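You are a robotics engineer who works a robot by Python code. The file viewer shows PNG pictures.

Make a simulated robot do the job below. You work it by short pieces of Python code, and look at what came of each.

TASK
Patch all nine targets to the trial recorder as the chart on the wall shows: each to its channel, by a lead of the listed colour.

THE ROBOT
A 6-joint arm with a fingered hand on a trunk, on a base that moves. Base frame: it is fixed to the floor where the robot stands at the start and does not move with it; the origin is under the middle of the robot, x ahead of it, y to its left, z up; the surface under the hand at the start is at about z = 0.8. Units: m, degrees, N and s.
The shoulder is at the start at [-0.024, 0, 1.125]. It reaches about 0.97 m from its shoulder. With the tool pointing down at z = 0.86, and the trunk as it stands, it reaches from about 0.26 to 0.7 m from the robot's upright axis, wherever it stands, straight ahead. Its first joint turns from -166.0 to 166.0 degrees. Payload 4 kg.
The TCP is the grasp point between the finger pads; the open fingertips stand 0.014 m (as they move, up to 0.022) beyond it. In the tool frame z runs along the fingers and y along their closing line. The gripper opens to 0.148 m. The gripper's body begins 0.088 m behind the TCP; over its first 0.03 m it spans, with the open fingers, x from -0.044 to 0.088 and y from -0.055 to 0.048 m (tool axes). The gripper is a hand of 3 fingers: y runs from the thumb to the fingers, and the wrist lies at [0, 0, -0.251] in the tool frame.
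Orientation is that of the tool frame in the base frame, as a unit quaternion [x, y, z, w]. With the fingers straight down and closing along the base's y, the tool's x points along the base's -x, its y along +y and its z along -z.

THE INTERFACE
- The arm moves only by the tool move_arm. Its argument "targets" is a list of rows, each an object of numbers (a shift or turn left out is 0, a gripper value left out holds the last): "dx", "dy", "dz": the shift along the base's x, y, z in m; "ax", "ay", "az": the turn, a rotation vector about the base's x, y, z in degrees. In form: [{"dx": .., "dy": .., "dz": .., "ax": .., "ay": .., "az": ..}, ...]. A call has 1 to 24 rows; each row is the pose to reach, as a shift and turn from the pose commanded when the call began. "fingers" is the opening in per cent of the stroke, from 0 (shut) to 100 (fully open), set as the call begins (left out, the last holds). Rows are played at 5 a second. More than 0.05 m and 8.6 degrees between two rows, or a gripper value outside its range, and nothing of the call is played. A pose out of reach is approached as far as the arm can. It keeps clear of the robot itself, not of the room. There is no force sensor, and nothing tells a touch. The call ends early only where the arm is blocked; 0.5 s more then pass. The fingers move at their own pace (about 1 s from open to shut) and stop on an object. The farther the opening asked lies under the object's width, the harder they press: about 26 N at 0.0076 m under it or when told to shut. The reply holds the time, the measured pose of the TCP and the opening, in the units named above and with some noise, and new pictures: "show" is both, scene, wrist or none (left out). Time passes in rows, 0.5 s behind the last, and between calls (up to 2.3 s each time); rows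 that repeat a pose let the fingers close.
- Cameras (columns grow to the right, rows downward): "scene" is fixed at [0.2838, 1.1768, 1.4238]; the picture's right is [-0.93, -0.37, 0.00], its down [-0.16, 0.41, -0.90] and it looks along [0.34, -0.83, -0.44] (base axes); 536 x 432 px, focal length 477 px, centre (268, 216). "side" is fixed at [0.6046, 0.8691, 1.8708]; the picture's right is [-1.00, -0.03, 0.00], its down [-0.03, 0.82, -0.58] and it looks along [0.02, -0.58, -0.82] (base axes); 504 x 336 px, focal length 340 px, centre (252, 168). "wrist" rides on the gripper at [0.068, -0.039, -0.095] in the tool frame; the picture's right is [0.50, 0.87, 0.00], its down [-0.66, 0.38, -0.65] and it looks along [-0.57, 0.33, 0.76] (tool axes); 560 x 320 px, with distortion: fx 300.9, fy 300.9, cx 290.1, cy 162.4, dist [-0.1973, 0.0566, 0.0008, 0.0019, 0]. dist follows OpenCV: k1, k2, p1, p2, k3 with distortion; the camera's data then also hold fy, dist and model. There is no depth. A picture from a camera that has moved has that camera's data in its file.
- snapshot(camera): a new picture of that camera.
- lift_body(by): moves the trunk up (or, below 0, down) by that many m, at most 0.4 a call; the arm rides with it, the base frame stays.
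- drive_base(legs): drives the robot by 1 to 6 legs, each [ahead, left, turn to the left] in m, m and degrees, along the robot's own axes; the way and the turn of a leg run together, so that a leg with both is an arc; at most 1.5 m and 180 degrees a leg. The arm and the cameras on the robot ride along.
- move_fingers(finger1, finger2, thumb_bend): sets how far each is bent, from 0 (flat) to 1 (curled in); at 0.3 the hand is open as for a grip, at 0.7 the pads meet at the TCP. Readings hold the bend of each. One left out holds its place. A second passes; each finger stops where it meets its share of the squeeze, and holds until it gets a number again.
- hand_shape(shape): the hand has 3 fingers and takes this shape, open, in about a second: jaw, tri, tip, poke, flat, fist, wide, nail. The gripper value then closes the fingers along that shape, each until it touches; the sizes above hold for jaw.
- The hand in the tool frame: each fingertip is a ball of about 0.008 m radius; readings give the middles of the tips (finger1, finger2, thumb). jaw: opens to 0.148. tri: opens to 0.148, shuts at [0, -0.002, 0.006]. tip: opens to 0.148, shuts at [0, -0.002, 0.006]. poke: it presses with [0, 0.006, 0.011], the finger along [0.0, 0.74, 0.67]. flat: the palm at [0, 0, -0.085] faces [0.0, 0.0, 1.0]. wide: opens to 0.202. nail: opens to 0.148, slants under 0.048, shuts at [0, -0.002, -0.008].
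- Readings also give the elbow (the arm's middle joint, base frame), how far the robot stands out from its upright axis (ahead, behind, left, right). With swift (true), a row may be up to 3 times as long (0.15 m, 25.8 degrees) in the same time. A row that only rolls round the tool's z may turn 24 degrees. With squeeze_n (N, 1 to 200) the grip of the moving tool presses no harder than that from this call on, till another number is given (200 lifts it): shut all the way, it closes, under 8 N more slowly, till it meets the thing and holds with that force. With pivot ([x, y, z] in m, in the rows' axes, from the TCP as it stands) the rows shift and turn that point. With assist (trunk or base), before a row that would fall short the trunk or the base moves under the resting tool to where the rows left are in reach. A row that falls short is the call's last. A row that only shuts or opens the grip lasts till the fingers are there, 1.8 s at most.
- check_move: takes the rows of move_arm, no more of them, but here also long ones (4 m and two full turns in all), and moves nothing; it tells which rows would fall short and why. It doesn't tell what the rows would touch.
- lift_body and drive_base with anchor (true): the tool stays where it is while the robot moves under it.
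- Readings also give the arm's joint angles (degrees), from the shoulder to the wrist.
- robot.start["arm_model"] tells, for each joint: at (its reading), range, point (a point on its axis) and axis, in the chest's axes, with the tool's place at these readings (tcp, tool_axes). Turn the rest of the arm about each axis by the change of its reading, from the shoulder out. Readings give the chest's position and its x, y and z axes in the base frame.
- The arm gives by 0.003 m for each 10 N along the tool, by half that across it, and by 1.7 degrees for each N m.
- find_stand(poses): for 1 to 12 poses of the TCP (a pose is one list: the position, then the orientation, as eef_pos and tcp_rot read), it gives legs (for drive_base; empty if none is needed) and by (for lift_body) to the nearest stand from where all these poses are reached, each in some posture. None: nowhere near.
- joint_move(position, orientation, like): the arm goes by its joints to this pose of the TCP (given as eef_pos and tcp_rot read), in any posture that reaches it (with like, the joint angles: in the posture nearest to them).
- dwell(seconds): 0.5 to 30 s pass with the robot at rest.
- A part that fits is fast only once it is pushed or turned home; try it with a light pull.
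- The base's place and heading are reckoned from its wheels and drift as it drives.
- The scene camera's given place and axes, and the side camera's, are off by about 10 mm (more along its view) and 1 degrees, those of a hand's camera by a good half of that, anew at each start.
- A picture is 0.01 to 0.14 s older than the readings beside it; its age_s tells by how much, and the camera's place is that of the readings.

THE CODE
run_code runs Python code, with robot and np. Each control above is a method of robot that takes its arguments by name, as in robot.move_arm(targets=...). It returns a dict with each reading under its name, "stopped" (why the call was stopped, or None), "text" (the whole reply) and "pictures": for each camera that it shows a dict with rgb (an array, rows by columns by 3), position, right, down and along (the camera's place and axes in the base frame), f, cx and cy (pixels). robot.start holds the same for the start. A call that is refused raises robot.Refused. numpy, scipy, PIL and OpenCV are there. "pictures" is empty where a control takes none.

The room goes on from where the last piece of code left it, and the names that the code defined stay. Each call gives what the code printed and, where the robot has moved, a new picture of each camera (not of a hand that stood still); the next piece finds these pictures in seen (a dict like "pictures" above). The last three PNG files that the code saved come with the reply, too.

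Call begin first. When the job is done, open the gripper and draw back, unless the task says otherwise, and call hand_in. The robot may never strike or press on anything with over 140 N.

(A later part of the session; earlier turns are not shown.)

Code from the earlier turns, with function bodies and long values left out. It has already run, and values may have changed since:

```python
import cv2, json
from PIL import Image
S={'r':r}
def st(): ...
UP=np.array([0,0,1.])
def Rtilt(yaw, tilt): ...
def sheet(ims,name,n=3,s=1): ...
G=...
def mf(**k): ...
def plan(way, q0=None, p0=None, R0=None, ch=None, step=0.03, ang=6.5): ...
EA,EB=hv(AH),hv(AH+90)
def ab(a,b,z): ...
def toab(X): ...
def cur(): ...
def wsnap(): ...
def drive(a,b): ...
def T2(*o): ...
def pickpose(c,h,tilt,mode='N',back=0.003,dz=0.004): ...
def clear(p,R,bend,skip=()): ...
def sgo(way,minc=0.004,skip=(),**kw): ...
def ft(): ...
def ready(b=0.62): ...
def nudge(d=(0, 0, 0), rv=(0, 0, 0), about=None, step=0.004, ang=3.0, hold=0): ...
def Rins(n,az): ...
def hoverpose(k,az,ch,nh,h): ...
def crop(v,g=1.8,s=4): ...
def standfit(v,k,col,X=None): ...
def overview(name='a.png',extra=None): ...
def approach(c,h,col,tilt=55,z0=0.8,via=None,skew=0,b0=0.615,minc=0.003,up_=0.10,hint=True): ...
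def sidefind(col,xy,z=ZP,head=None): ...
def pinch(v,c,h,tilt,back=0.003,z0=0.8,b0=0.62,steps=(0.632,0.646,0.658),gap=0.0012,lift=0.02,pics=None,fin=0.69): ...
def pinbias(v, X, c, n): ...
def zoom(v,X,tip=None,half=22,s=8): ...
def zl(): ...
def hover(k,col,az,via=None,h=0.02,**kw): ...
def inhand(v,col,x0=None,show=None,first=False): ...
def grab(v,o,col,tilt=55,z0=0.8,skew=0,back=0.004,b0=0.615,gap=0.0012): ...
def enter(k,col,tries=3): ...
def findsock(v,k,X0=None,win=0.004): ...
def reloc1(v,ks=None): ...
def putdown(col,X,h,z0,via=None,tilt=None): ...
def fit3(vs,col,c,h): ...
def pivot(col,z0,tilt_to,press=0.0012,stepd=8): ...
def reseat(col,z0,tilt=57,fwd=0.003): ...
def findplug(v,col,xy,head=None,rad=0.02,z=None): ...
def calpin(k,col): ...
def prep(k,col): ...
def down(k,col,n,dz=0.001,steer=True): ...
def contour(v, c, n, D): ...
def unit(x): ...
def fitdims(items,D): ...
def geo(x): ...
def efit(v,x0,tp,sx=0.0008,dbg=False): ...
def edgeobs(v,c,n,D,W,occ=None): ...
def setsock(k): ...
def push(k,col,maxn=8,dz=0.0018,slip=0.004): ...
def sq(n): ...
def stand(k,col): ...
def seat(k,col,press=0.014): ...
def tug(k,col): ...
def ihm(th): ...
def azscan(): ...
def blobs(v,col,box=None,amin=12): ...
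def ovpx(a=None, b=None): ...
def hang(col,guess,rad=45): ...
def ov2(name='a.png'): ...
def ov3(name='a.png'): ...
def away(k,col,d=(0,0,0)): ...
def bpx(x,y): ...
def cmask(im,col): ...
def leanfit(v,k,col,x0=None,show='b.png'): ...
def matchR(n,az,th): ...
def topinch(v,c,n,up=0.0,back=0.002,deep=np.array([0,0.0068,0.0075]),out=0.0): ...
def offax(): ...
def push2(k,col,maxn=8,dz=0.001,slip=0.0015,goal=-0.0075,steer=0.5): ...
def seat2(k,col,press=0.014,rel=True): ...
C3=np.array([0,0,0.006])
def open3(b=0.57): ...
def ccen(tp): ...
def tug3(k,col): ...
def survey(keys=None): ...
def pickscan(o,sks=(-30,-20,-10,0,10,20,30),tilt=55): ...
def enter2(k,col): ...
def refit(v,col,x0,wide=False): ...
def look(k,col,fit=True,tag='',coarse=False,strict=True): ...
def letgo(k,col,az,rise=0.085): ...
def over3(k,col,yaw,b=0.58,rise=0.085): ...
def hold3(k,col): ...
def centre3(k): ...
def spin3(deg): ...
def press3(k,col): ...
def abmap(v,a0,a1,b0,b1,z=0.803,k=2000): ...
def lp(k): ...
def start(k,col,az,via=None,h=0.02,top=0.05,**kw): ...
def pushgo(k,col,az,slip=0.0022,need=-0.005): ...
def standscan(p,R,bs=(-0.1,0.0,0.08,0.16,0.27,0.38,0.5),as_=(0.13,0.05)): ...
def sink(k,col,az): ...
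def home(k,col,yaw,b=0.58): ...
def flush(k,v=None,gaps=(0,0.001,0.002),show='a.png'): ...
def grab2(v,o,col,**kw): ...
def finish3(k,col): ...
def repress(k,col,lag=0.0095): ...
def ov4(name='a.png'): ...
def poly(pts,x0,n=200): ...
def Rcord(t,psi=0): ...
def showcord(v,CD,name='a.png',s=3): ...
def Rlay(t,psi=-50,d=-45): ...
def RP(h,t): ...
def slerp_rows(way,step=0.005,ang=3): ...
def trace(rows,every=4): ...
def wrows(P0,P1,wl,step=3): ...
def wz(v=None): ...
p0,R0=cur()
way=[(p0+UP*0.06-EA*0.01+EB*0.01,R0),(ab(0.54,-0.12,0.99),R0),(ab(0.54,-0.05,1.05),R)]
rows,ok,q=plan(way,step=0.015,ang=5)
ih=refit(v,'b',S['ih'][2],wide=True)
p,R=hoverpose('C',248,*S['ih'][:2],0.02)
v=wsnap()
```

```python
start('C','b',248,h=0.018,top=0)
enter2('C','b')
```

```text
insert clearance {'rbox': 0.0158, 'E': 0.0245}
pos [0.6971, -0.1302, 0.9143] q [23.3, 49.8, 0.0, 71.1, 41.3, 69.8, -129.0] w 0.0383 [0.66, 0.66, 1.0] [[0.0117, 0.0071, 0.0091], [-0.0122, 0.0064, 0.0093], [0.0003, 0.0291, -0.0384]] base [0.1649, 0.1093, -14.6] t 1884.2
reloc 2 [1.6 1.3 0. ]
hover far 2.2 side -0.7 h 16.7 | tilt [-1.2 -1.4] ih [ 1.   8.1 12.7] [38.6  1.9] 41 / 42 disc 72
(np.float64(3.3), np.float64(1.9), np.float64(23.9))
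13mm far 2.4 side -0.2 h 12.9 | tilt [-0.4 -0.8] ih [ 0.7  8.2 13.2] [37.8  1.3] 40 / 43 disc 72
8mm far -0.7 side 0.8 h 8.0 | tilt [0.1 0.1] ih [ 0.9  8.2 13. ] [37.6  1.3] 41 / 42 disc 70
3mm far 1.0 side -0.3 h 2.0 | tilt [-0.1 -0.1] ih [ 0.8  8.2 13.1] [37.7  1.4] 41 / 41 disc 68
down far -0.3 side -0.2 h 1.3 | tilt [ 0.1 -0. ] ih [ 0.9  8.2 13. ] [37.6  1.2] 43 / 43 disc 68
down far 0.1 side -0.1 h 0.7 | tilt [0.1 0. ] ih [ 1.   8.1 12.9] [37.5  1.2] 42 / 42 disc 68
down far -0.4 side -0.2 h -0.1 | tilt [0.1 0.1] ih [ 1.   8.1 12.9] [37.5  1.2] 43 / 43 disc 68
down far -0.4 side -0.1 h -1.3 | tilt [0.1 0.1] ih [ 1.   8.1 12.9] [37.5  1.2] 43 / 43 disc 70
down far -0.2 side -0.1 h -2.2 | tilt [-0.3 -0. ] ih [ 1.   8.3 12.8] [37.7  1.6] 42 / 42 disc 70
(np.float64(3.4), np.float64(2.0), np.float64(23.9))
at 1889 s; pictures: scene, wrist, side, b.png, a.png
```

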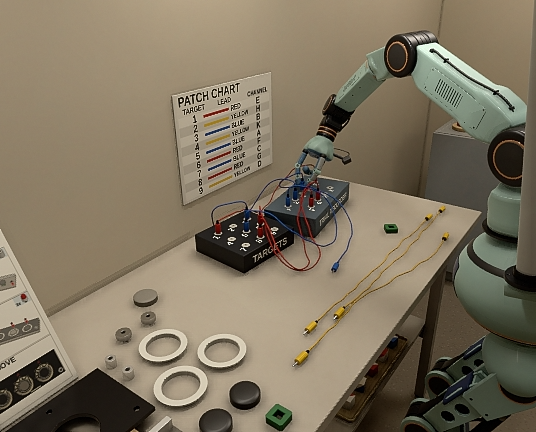

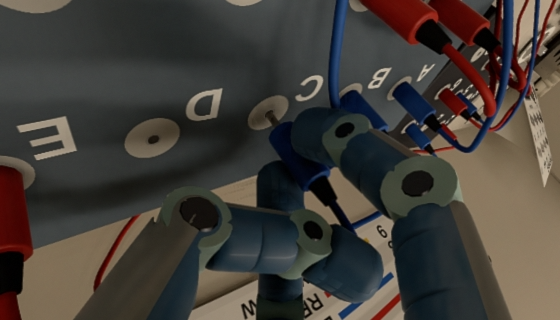

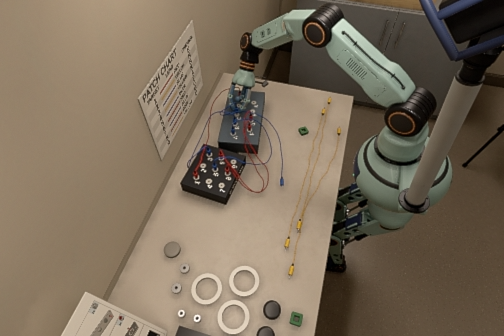

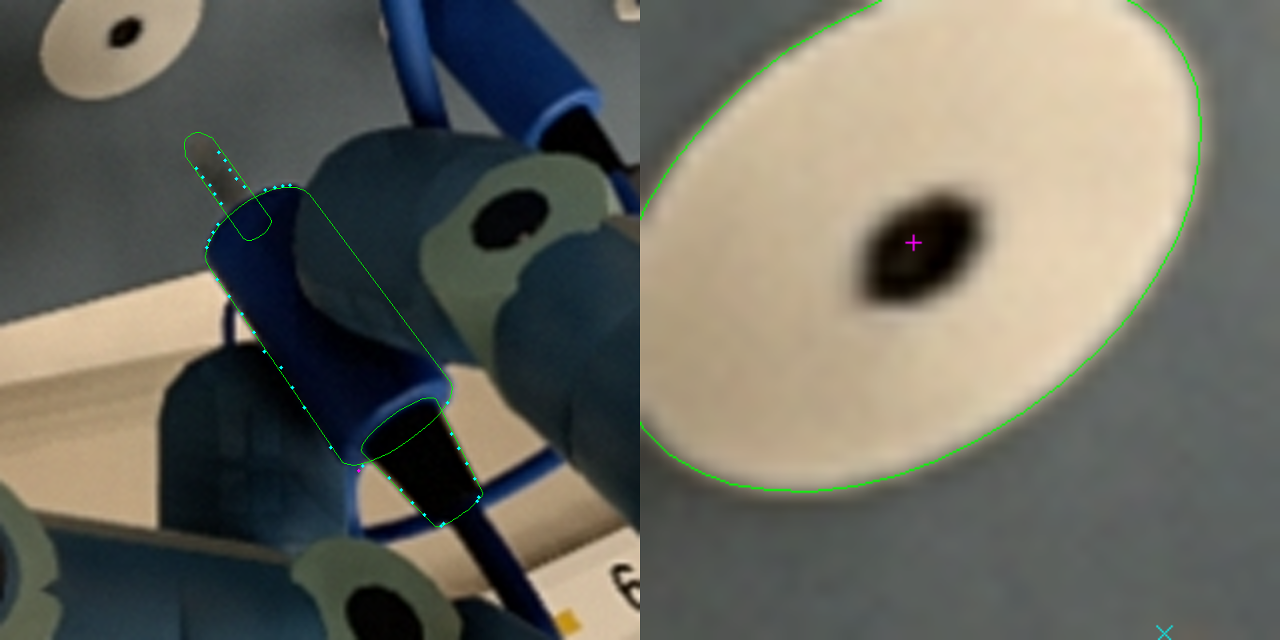

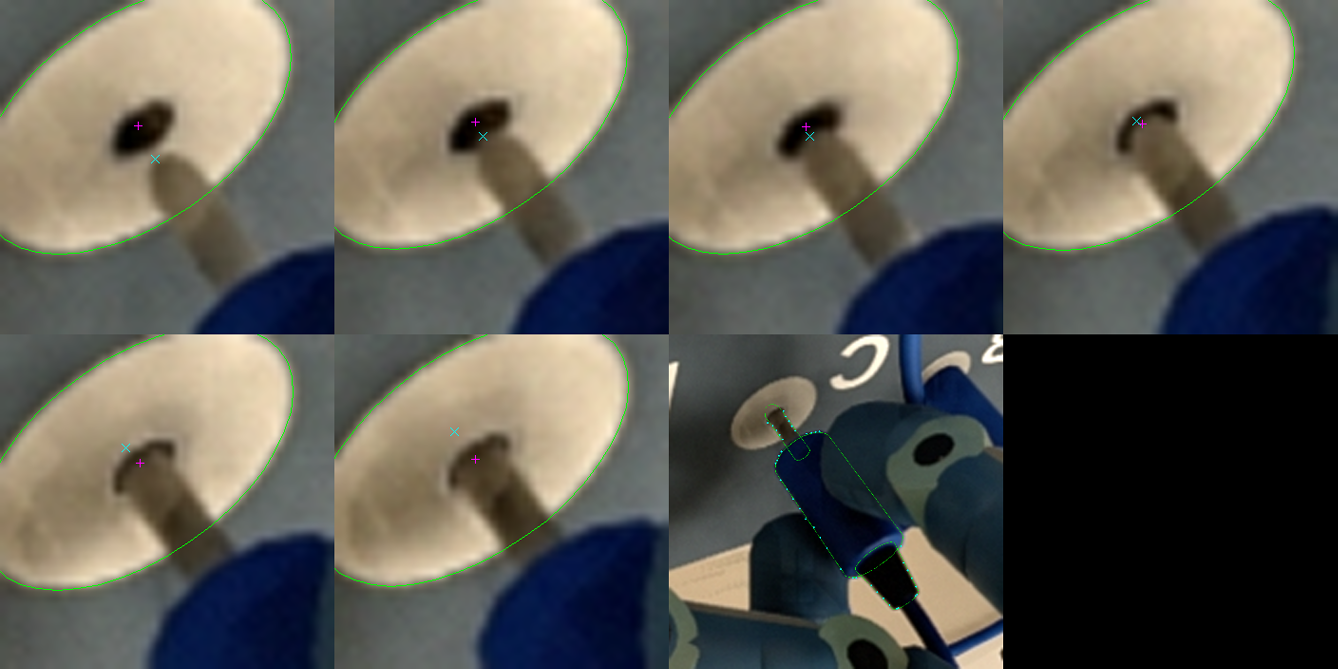

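```python
sink('C','b',248)
```

```text
down far -0.6 side -0.1 h -2.7 | tilt [-0.7 -0.2] ih [ 0.9  8.5 12.8] [38.   1.9] 42 / 43 disc 69
down far 0.2 side -0.1 h -3.6 | tilt [1.6 0.5] ih [ 0.9  8.8 12.7] [36.6  0.1] 42 / 44 disc 68
push far 0.0 side 0.0 h -4.4 | tilt [-0.1  0.1] ih [ 1.   9.  12.4] [37.5  1.5] 41 / 43 disc 70
    hand down 1.7 of 1.0; off/along/sep 3.7 1.2 23.9
push far 0.1 side 0.0 h -4.4 | tilt [-0.   0.2] ih [ 1.   8.9 12.4] [37.5  1.5] 40 / 42 disc 69
    hand down 1.7 of 2.0; off/along/sep 3.7 1.2 23.9
push far -0.0 side -0.0 h -4.9 | tilt [0.6 0.7] ih [ 1.1  9.1 12.2] [36.8  1. ] 40 / 42 disc 68
    hand down 2.5 of 3.0; off/along/sep 3.7 1.0 23.9
push far -0.8 side 0.0 h -6.2 | tilt [-2.9 -0.7] ih [ 0.9  9.1 12.7] [39.3  3.8] 39 / 40 disc 62
    hand down 2.5 of 4.0; off/along/sep 4.0 1.3 23.9
lean 8.2 toward az 39 depth 6.4
at 1898 s; pictures: scene, wrist, side, a.png, b.png, c.png
```

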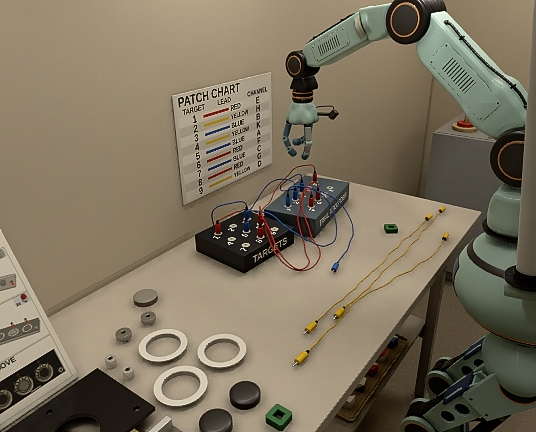

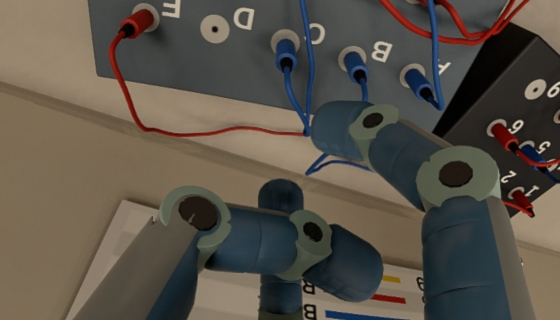

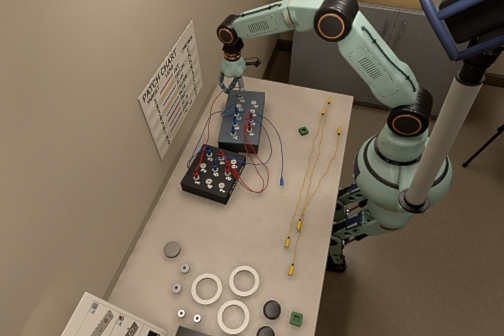

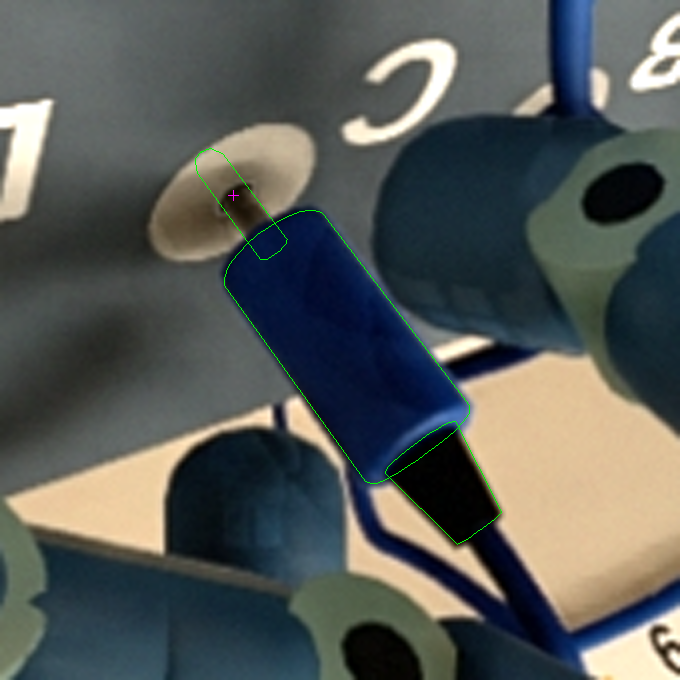

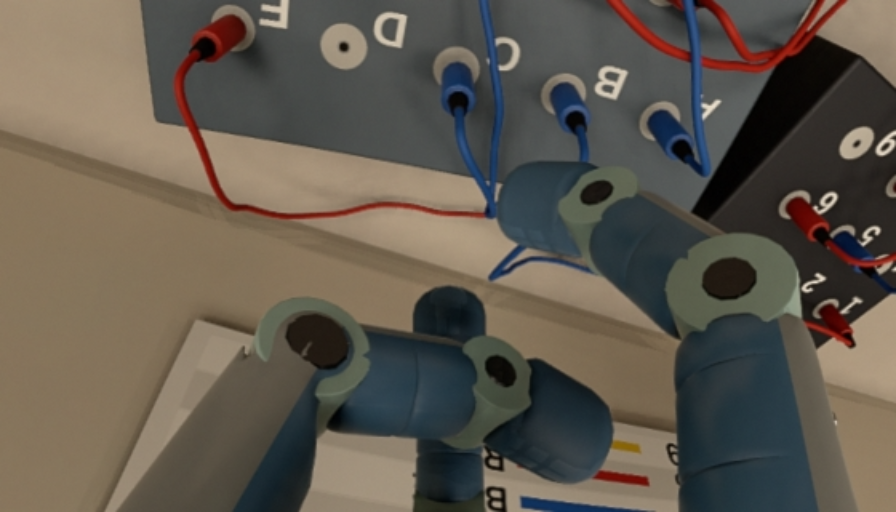

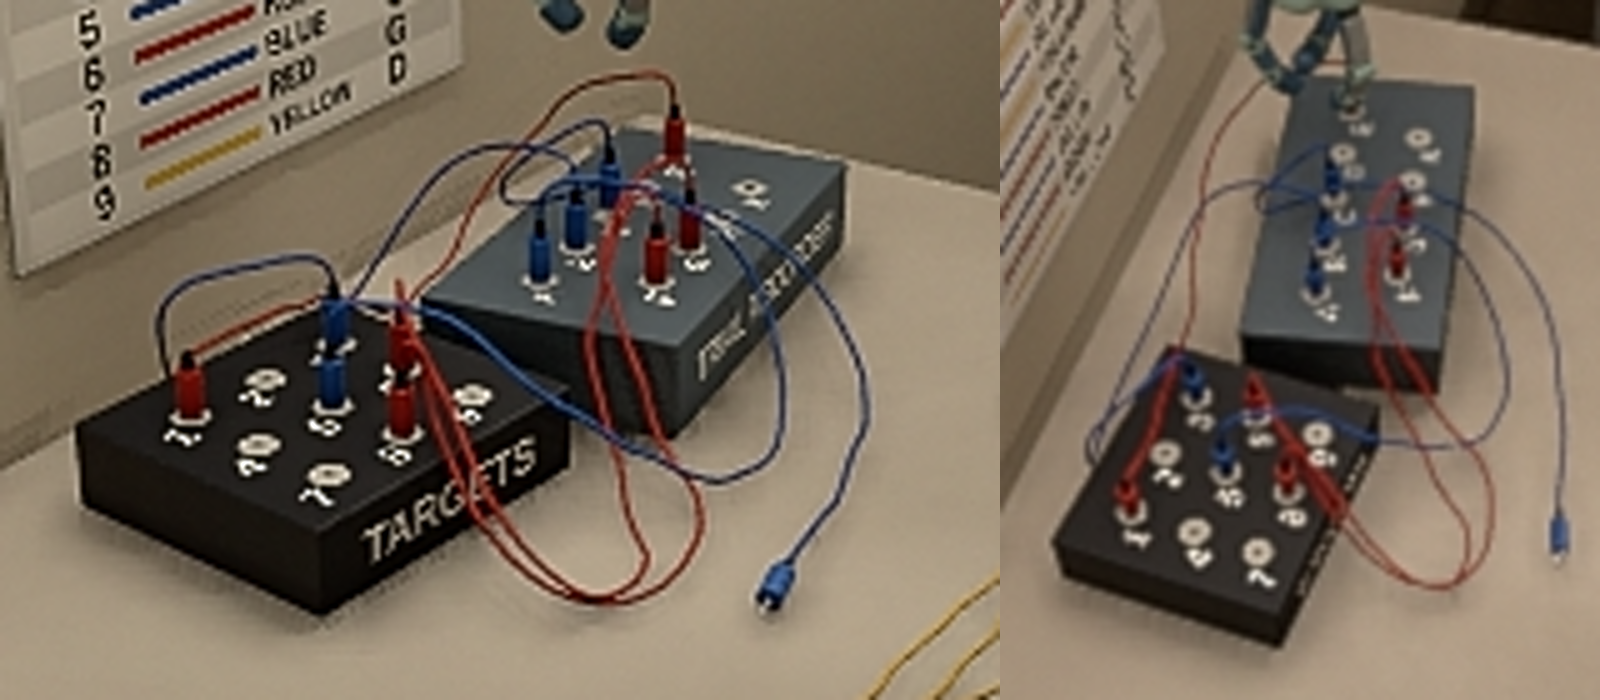

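```python
over3('C','b',212,0.615)
```

```text
{'B': 0.0002}
reloc 1 [0.9 1.2 0. ]
lean 4.2 toward az 3 depth 8.1
at 1907 s; pictures: scene, wrist, side, b.png, c.png
```

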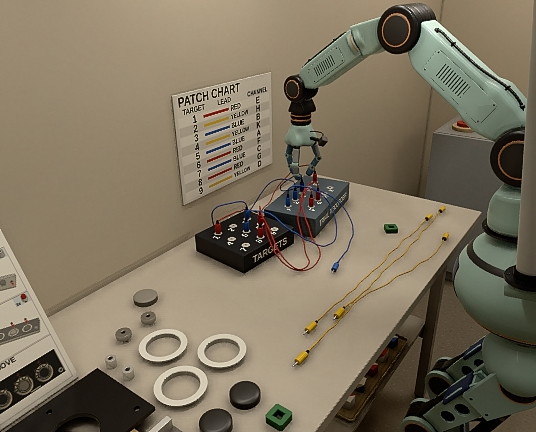

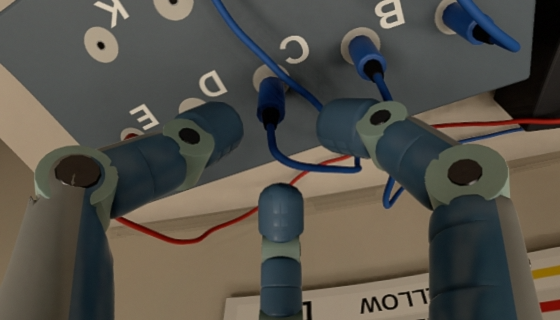

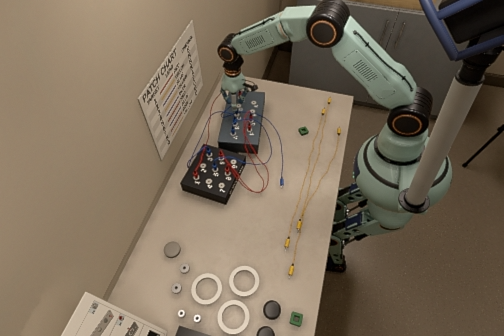

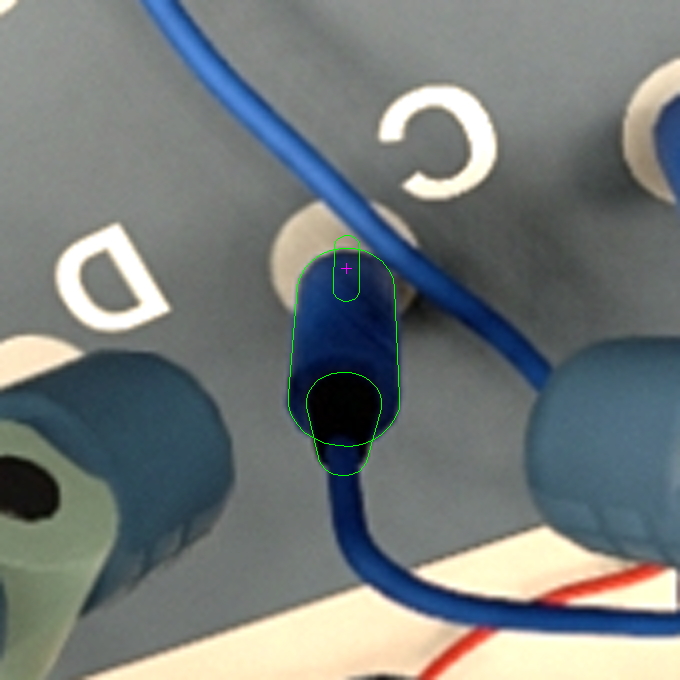

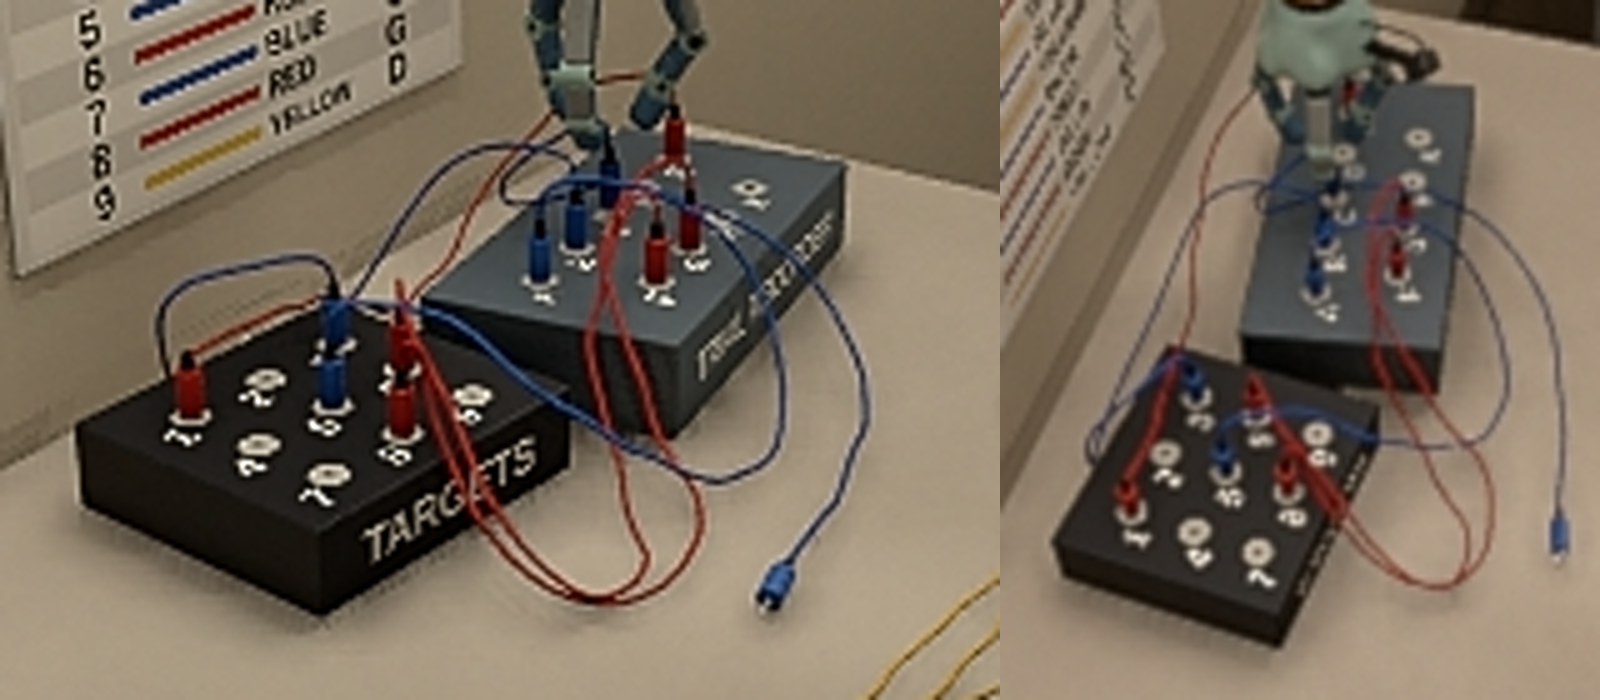

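```python
OB=0.625
def press3(k,col):
    sq(20); v=wsnap(); ims=[crop(v,1.6,3)]; z0=v['tool'][0][2]; h0=S['h0']; lg=[]
    for i in range(10):
        nudge(-UP*0.003,step=0.0015); v=wsnap(); d=z0-v['tool'][0][2]; lg.append(round(float(d)*1000,1))
        if (i+1)*0.003-d>0.009: break
    print('moved',lg,'tips end at %.1f'%((h0-d)*1000)); ft(); ims.append(crop(v,1.6,3))
    nudge(UP*0.0105,step=0.003); mf(finger1=0.655,finger2=0.655,thumb_bend=0.655); mf(finger1=OB,finger2=OB,thumb_bend=OB); sq(13)
    v,g,X,im=stand(k,col); S['seatX']=X; print('gap',g); sheet(ims+[cv2.resize(im,(420,420))],'b.png',3,1.0); return g,h0-d
def tug3(k,col):
    X=S['seatX']; p,R=wsnap()['tool']; print('tug clearance',clear(X+UP*0.022-R@C3,R,[OB]*3)); nudge(X+UP*0.022-(p+R@C3),step=0.004); sq(3)
    for b in (0.64,0.655,0.67): mf(finger1=b,finger2=b,thumb_bend=b)
    ft(); nudge(UP*0.004,step=0.002); ft()
    mf(finger1=0.64,finger2=0.64,thumb_bend=0.64); mf(finger1=OB,finger2=OB,thumb_bend=OB); sq(13); nudge(UP*0.010)
    v,g,X,i2=stand(k,col); print('gap after pull',g); Image.fromarray(i2).save('a.png'); return g
for yaw in (212,220,227,235,245):
    R=Rtilt(yaw,0); print(yaw,clear(G['C']+UP*0.022-R@C3,R,[OB]*3),clear(G['C']+UP*0.031-R@C3,R,[0.69]*3))
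p,R=cur(); nudge([0,0,0],[0,0,18],p+R@C3); mf(finger1=0.63,finger2=0.63,thumb_bend=0.63)
v=wsnap(); S['lf']=(v,)+leanfit(v,'C','b',S['lf'][3])
hold3('C','b'); v=wsnap(); Image.fromarray(cv2.resize(v['rgb'][20:280,130:450],None,fx=3,fy=3)).save('a.png')
```

```text
212 {'rbox': 0.0141, 'B': -0.0017} {'rbox': 0.0231, 'B': 0.0119}
220 {'rbox': 0.0141, 'B': 0.0026} {'rbox': 0.0231, 'B': 0.0136}
227 {'rbox': 0.0141, 'B': 0.0075} {'rbox': 0.0231, 'B': 0.0159}
235 {'rbox': 0.0141, 'B': 0.0119} {'rbox': 0.0231, 'B': 0.0192}
245 {'rbox': 0.0141, 'B': 0.0178, 'G': 0.021} {'rbox': 0.0231, 'B': 0.0233}
lean 3.3 toward az 21 depth 5.8
[0.69, 0.68, 0.7] [[0.0078, 0.0052, 0.007], [-0.0086, 0.0061, 0.0083], [-0.0002, -0.0072, 0.0076]]
hold at [ 3.4  1.9 42.8]
at 1917 s; pictures: scene, wrist, side, b.png, a.png
```

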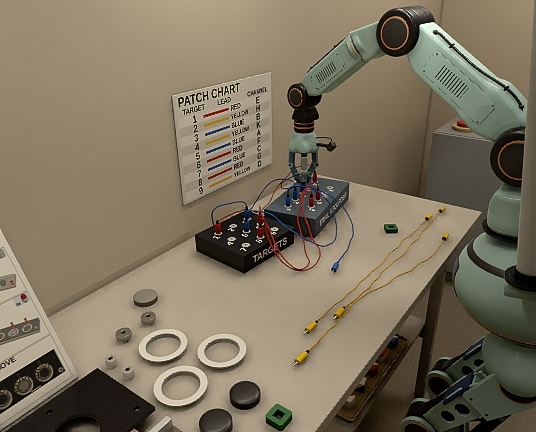

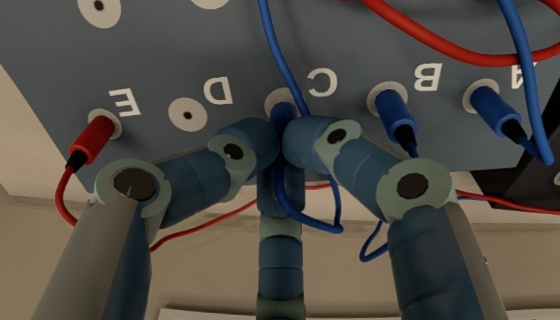

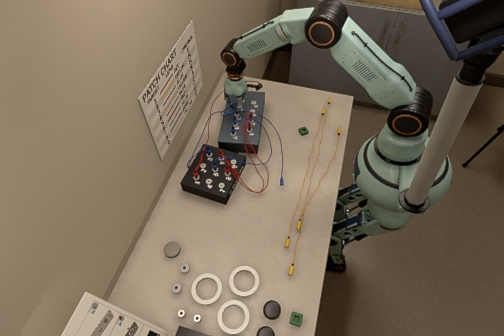

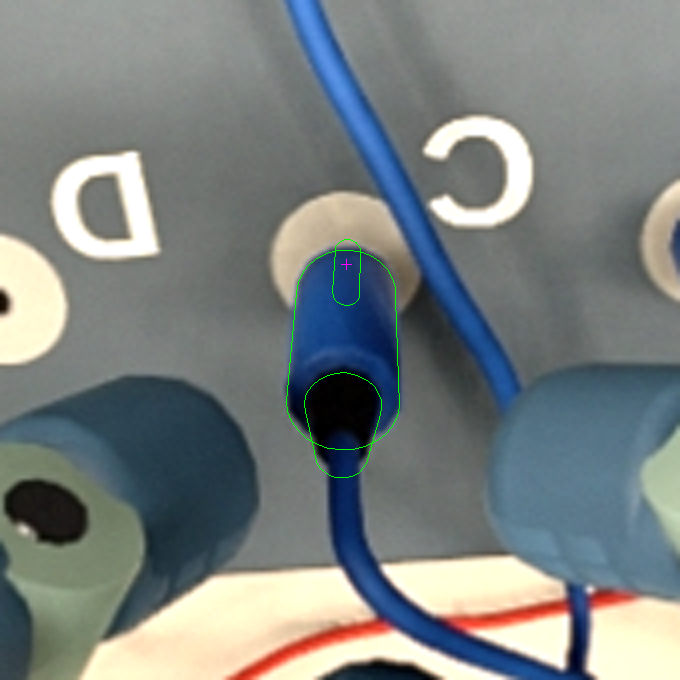

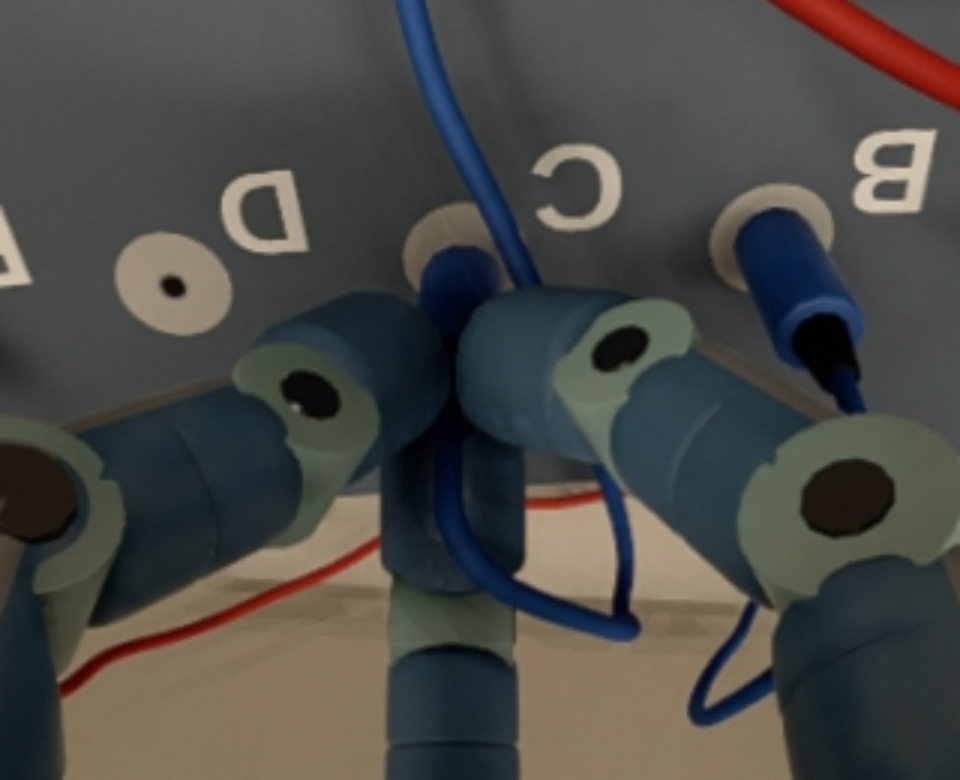

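```python
finish3('C','b')
```

```text
moved [2.0, 2.4, 4.2, 8.2, 8.8, 9.2, 9.4] tips end at 33.5
[0.69, 0.68, 0.7] [[0.008, 0.0045, 0.0075], [-0.0093, 0.0046, 0.0074], [-0.0005, -0.0094, 0.006]]
gap 0.00175
tug clearance {'rbox': 0.0151, 'B': 0.0101}
[0.67, 0.66, 0.67] [[0.0117, 0.0074, 0.0063], [-0.0145, 0.0065, 0.0066], [-0.0003, -0.014, 0.0064]]
[0.67, 0.66, 0.67] [[0.0117, 0.0074, 0.0063], [-0.0127, 0.0072, 0.0063], [-0.0003, -0.014, 0.0064]]
gap after pull 0.00175
placed {'1': 'r', 'E': 'r', 'B': 'b', '3': 'b', 'F': 'r', '6': 'r', 'G': 'r', '8': 'r', 'A': 'b', '5': 'b', 'C': 'b'}
at 1939 s; pictures: scene, wrist, side, b.png, a.png, c.png
```

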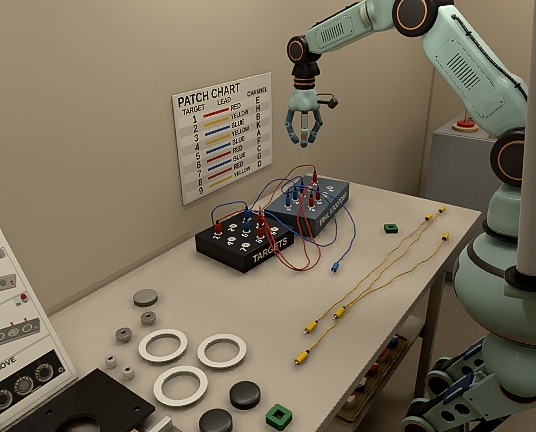

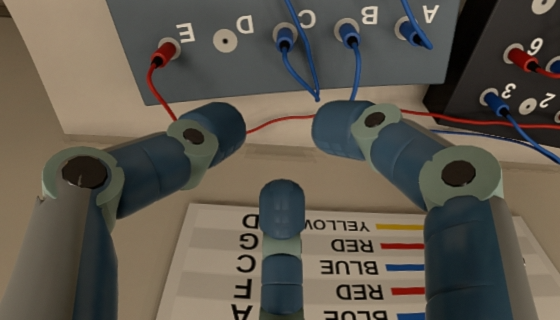

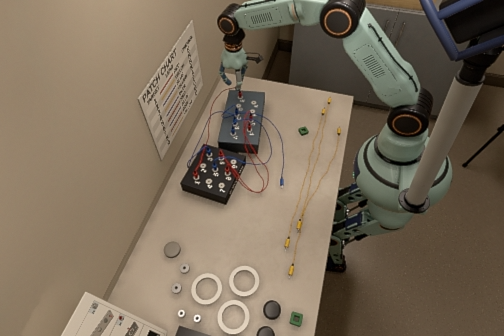

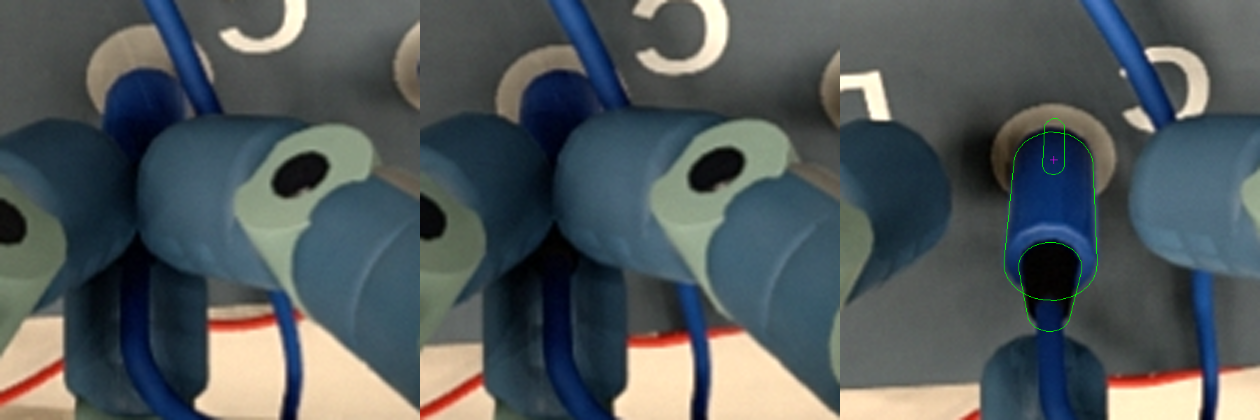

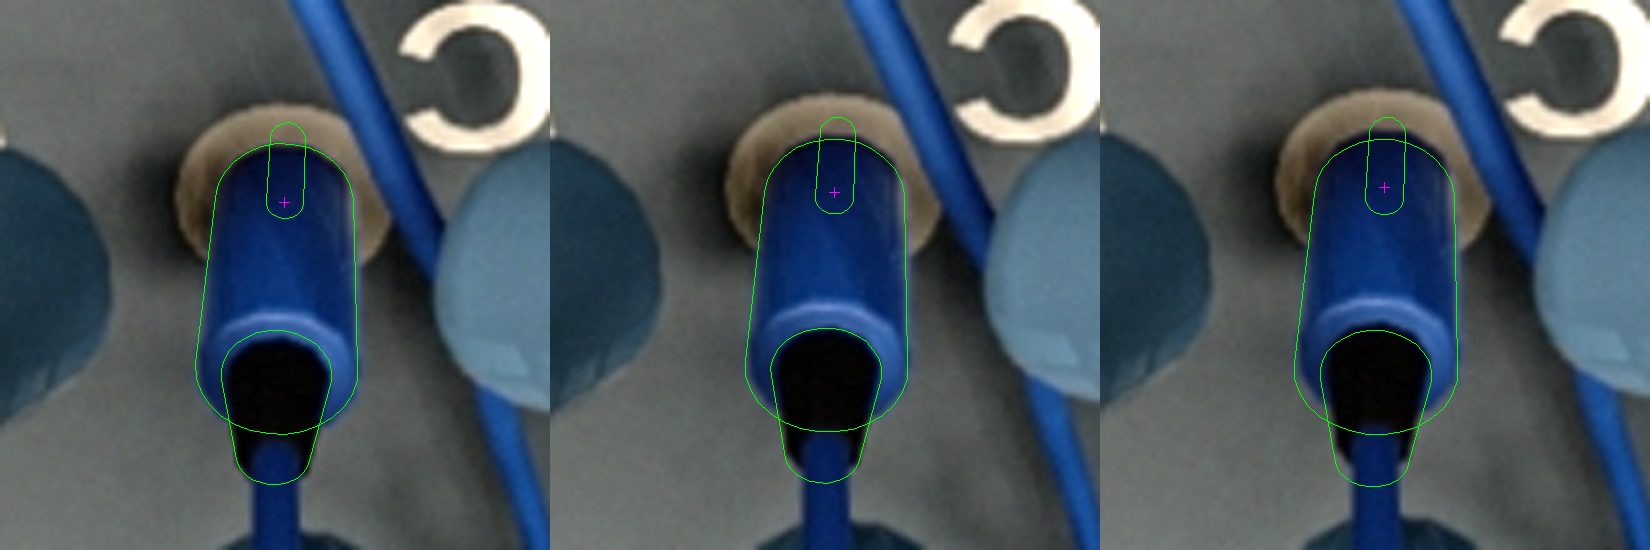

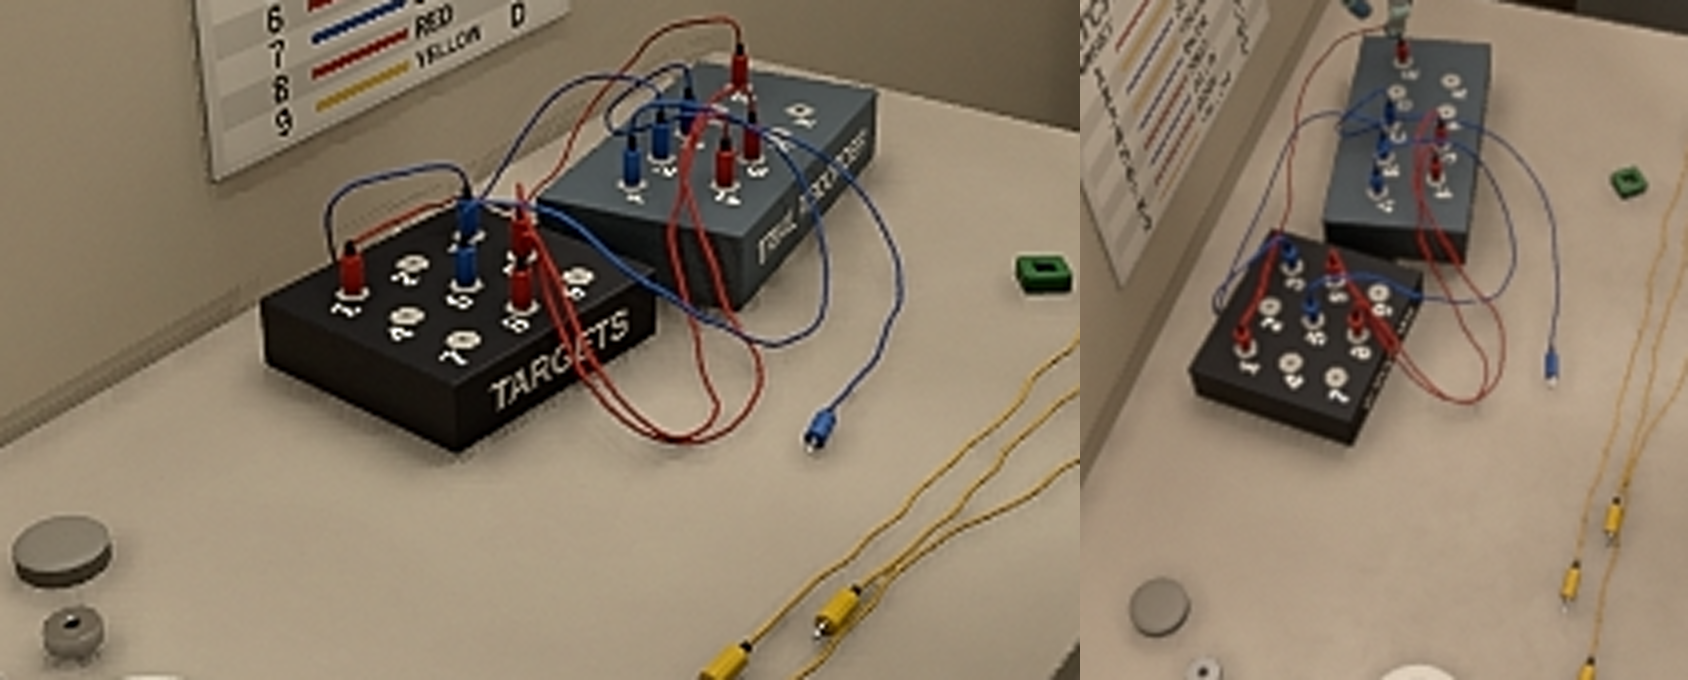

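```python
o=sidefind('b',ab(0.455,0.298,0.806)); print(o,None if o is None else toab(o[0]))
if o is None: o=(ab(0.455,0.298,0.806),82.)
p,R=pickpose(o[0],o[1],55,dz=0.007); standscan(p,R,bs=(0.15,0.25,0.35,0.42,0.48,0.55),as_=(0.135,0.08))
for az in (75,100,120,135):
    p,R=hoverpose('7',az,*S['ih'][:2],-0.009); print(az,clear(p,R,[0.65,0.65,1])); standscan(p,R,bs=(0.25,0.35,0.42,0.48,0.55),as_=(0.135,))
```

```text
no plug found
None None
a 0.135 b0.15 [  9  47 124  74  56] b0.25 [ 23  48 119  59  60] b0.35 [ 34  51 110  46  67] b0.42 [ 41  54 101  39  73] b0.48 [45 58 91 35 79] b0.55 [50 63 77 31 87]
a 0.08 b0.15 [  8  49 114  70  59] b0.25 [ 20  50 110  58  64] b0.35 [ 31  53 100  47  71] b0.42 [37 57 91 41 77] b0.48 [42 61 81 37 83] b0.55 [46 67 66 33 92]
75 {'tbox': 0.015}
a 0.135 b0.25 [-31  56  67 -38  77] b0.35 [-23  49  81 -42  68] b0.42 [-16  46  87 -46  62] b0.48 [-10  45  91 -50  58] b0.55 [ -3  44  93 -53  53]
100 {'tbox': 0.015}
a 0.135 b0.25 [-33  47  88 -53  59] b0.35 [-24  41 100 -61  51] b0.42 [-17  39 105 -67  46] b0.48 [-10  37 108 -73  41] b0.55 [ -1  37 110 -79  37]
120 {'tbox': 0.015}
a 0.135 b0.25 [-33  41 103 -70  46] b0.35 [-22  36 113 -82  39] b0.42 [-14  34 117 -93  35] b0.48 [  -6   33  119 -102   31] b0.55 [   3   33  119 -113   27]
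135 {'tbox': 0.015, '8': 0.0216}
a 0.135 b0.25 [-31  37 112 -87  38] b0.35 [ -19   33  120 -105   33] b0.42 [ -10   32  124 -119   30] b0.48 [  -2   31  125 -132   27] b0.55 [   8   32  124 -146   24]
at 1939 s; pictures: none, as the robot has not moved
```

```python
sgo([(cur()[0]+UP*0.05,None),(ab(0.62,0.20,1.10),Rtilt(100,0))]); ready(0.615)
drive(0.133,0.33); v=wsnap(); reloc1(v); st()
o=findplug(v,'b',ab(0.455,0.298,0.806),None,z=0.806,rad=0.03); print(o)
if o is None: o=(ab(0.455,0.298,0.806),82.)
v,o=approach(o[0],o[1],'b',via=[(ab(0.48,0.30,1.06),None)],skew=0,up_=0.13); ov4()
```

```text
drive [[0.00037351970423199645, 0.1796866194738003, 0]] None (array([0.1321, 0.3327]), np.float64(-14.142448612459654))
reloc 1 [ 0.2 -0.6  0. ]
pos [0.6938, 0.2092, 1.0987] q [-5.9, 15.2, 0.0, 90.9, -1.1, 66.1, 71.6] w 0.0366 [0.61, 0.61, 1.0] [[0.0216, 0.0129, 0.006], [-0.0207, 0.0114, 0.0061], [0.0, 0.0282, -0.0378]] base [0.2103, 0.2859, -14.4] t 1950.6
(array([0.5209, 0.1795, 0.806 ]), np.float64(90.53525123822942))
pos [0.5199, 0.1727, 0.8301] q [28.8, 50.1, 0.0, 107.3, 42.5, 68.8, 9.6] w 0.0367 [0.61, 0.61, 0.99] [[0.0216, 0.0129, 0.006], [-0.0207, 0.0114, 0.0061], [0.0, 0.0282, -0.0378]] base [0.2104, 0.2863, -14.4] t 1956.6
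plug (array([0.5223, 0.1805, 0.806 ]), np.float64(89.12541573703163)) {'table': -0.0021}
at 1957 s; pictures: scene, wrist, side, b.png, a.png
```

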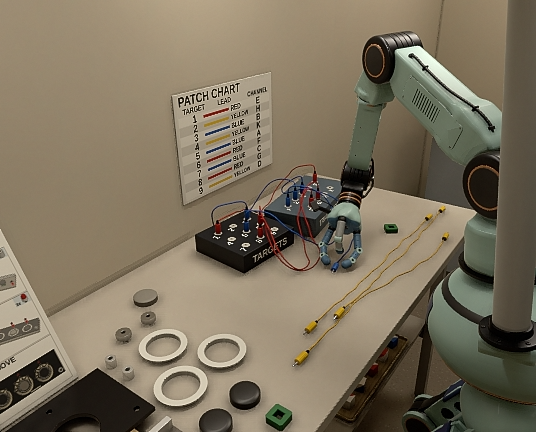

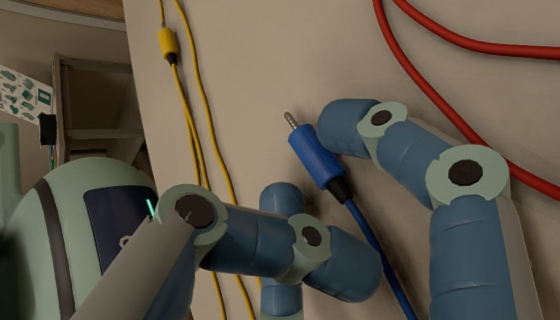

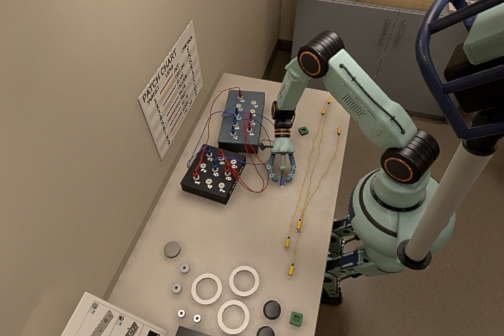

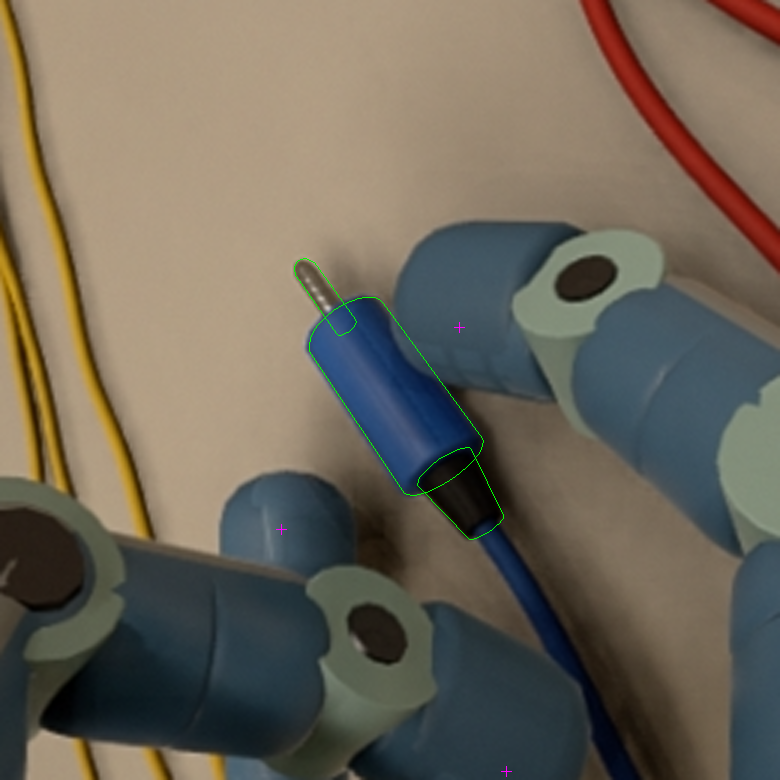

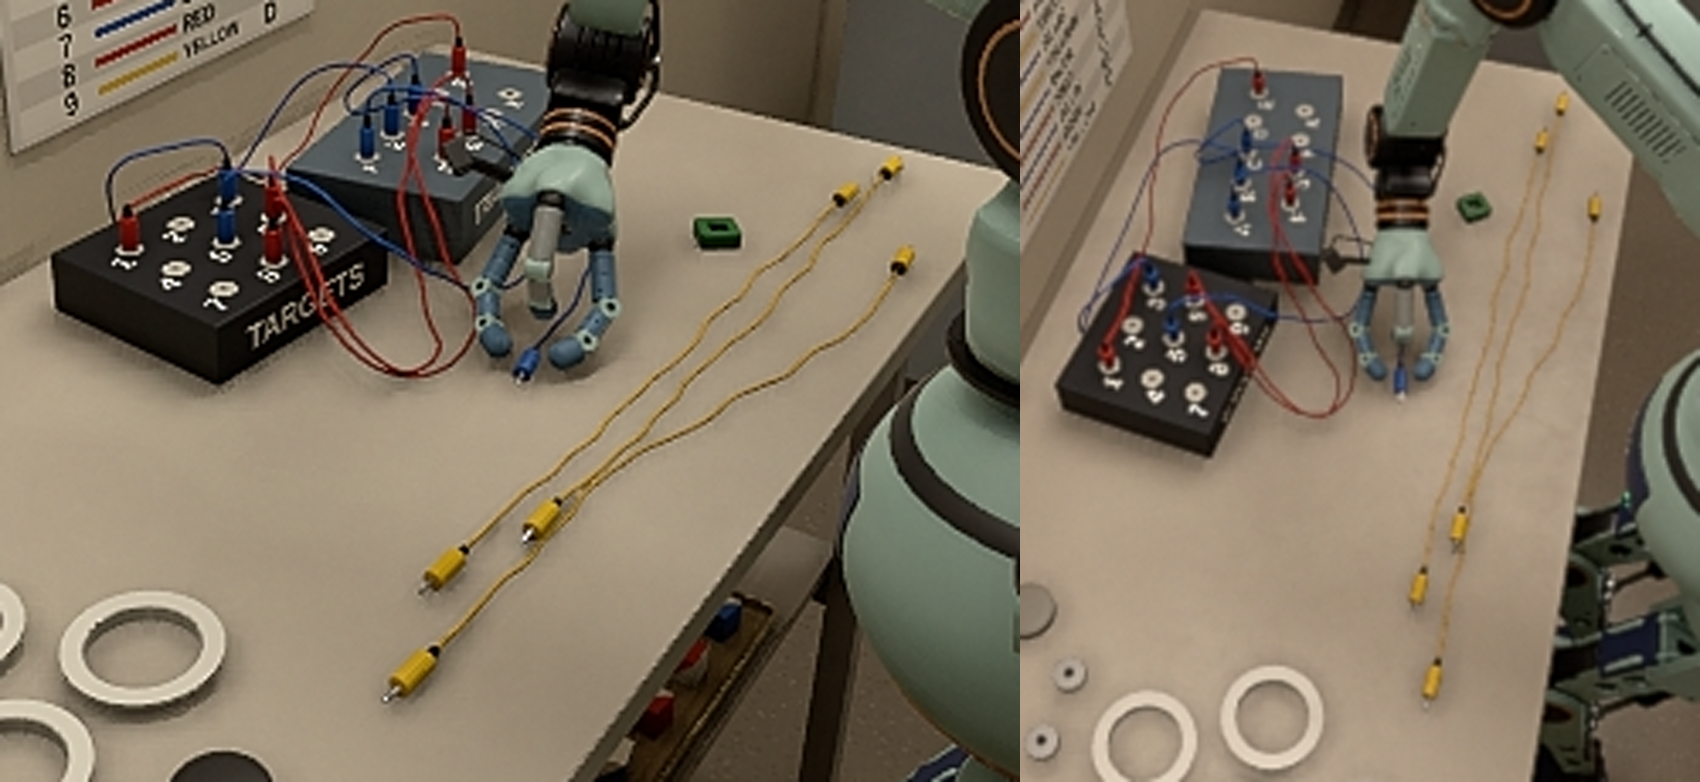

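```python
ok=grab2(v,o,'b',skew=0,back=0.002,gap=0.0); print(offax())
```

```text
[[ 20.6  12.1   6.3 -20.7  11.4   6.1]
 [ 18.   10.3   6.1 -18.1   9.6   5.4]
 [ 16.9   8.5   6.5 -15.6   9.5   6.1]
 [ 14.8   7.9   5.1 -14.8   7.9   5.5]
 [ 13.2   7.    6.8 -13.4   6.4   8.5]
 [ 13.1   6.4   8.4 -13.1   7.4   9.6]]
in hand [-0.0002  0.0081  0.0144] [35.9  0.6] tips along -0.0037 off axis 0.0041 sep 0.0262
True [0.0007 0.0074 0.0133] [35.822   0.5877] {'sd': np.float64(0.0002977418858796622), 'n': 43, 'tot': 44}
(np.float64(3.0), np.float64(3.2), np.float64(26.2))
at 1965 s; pictures: scene, wrist, side, a.png, b.png
```

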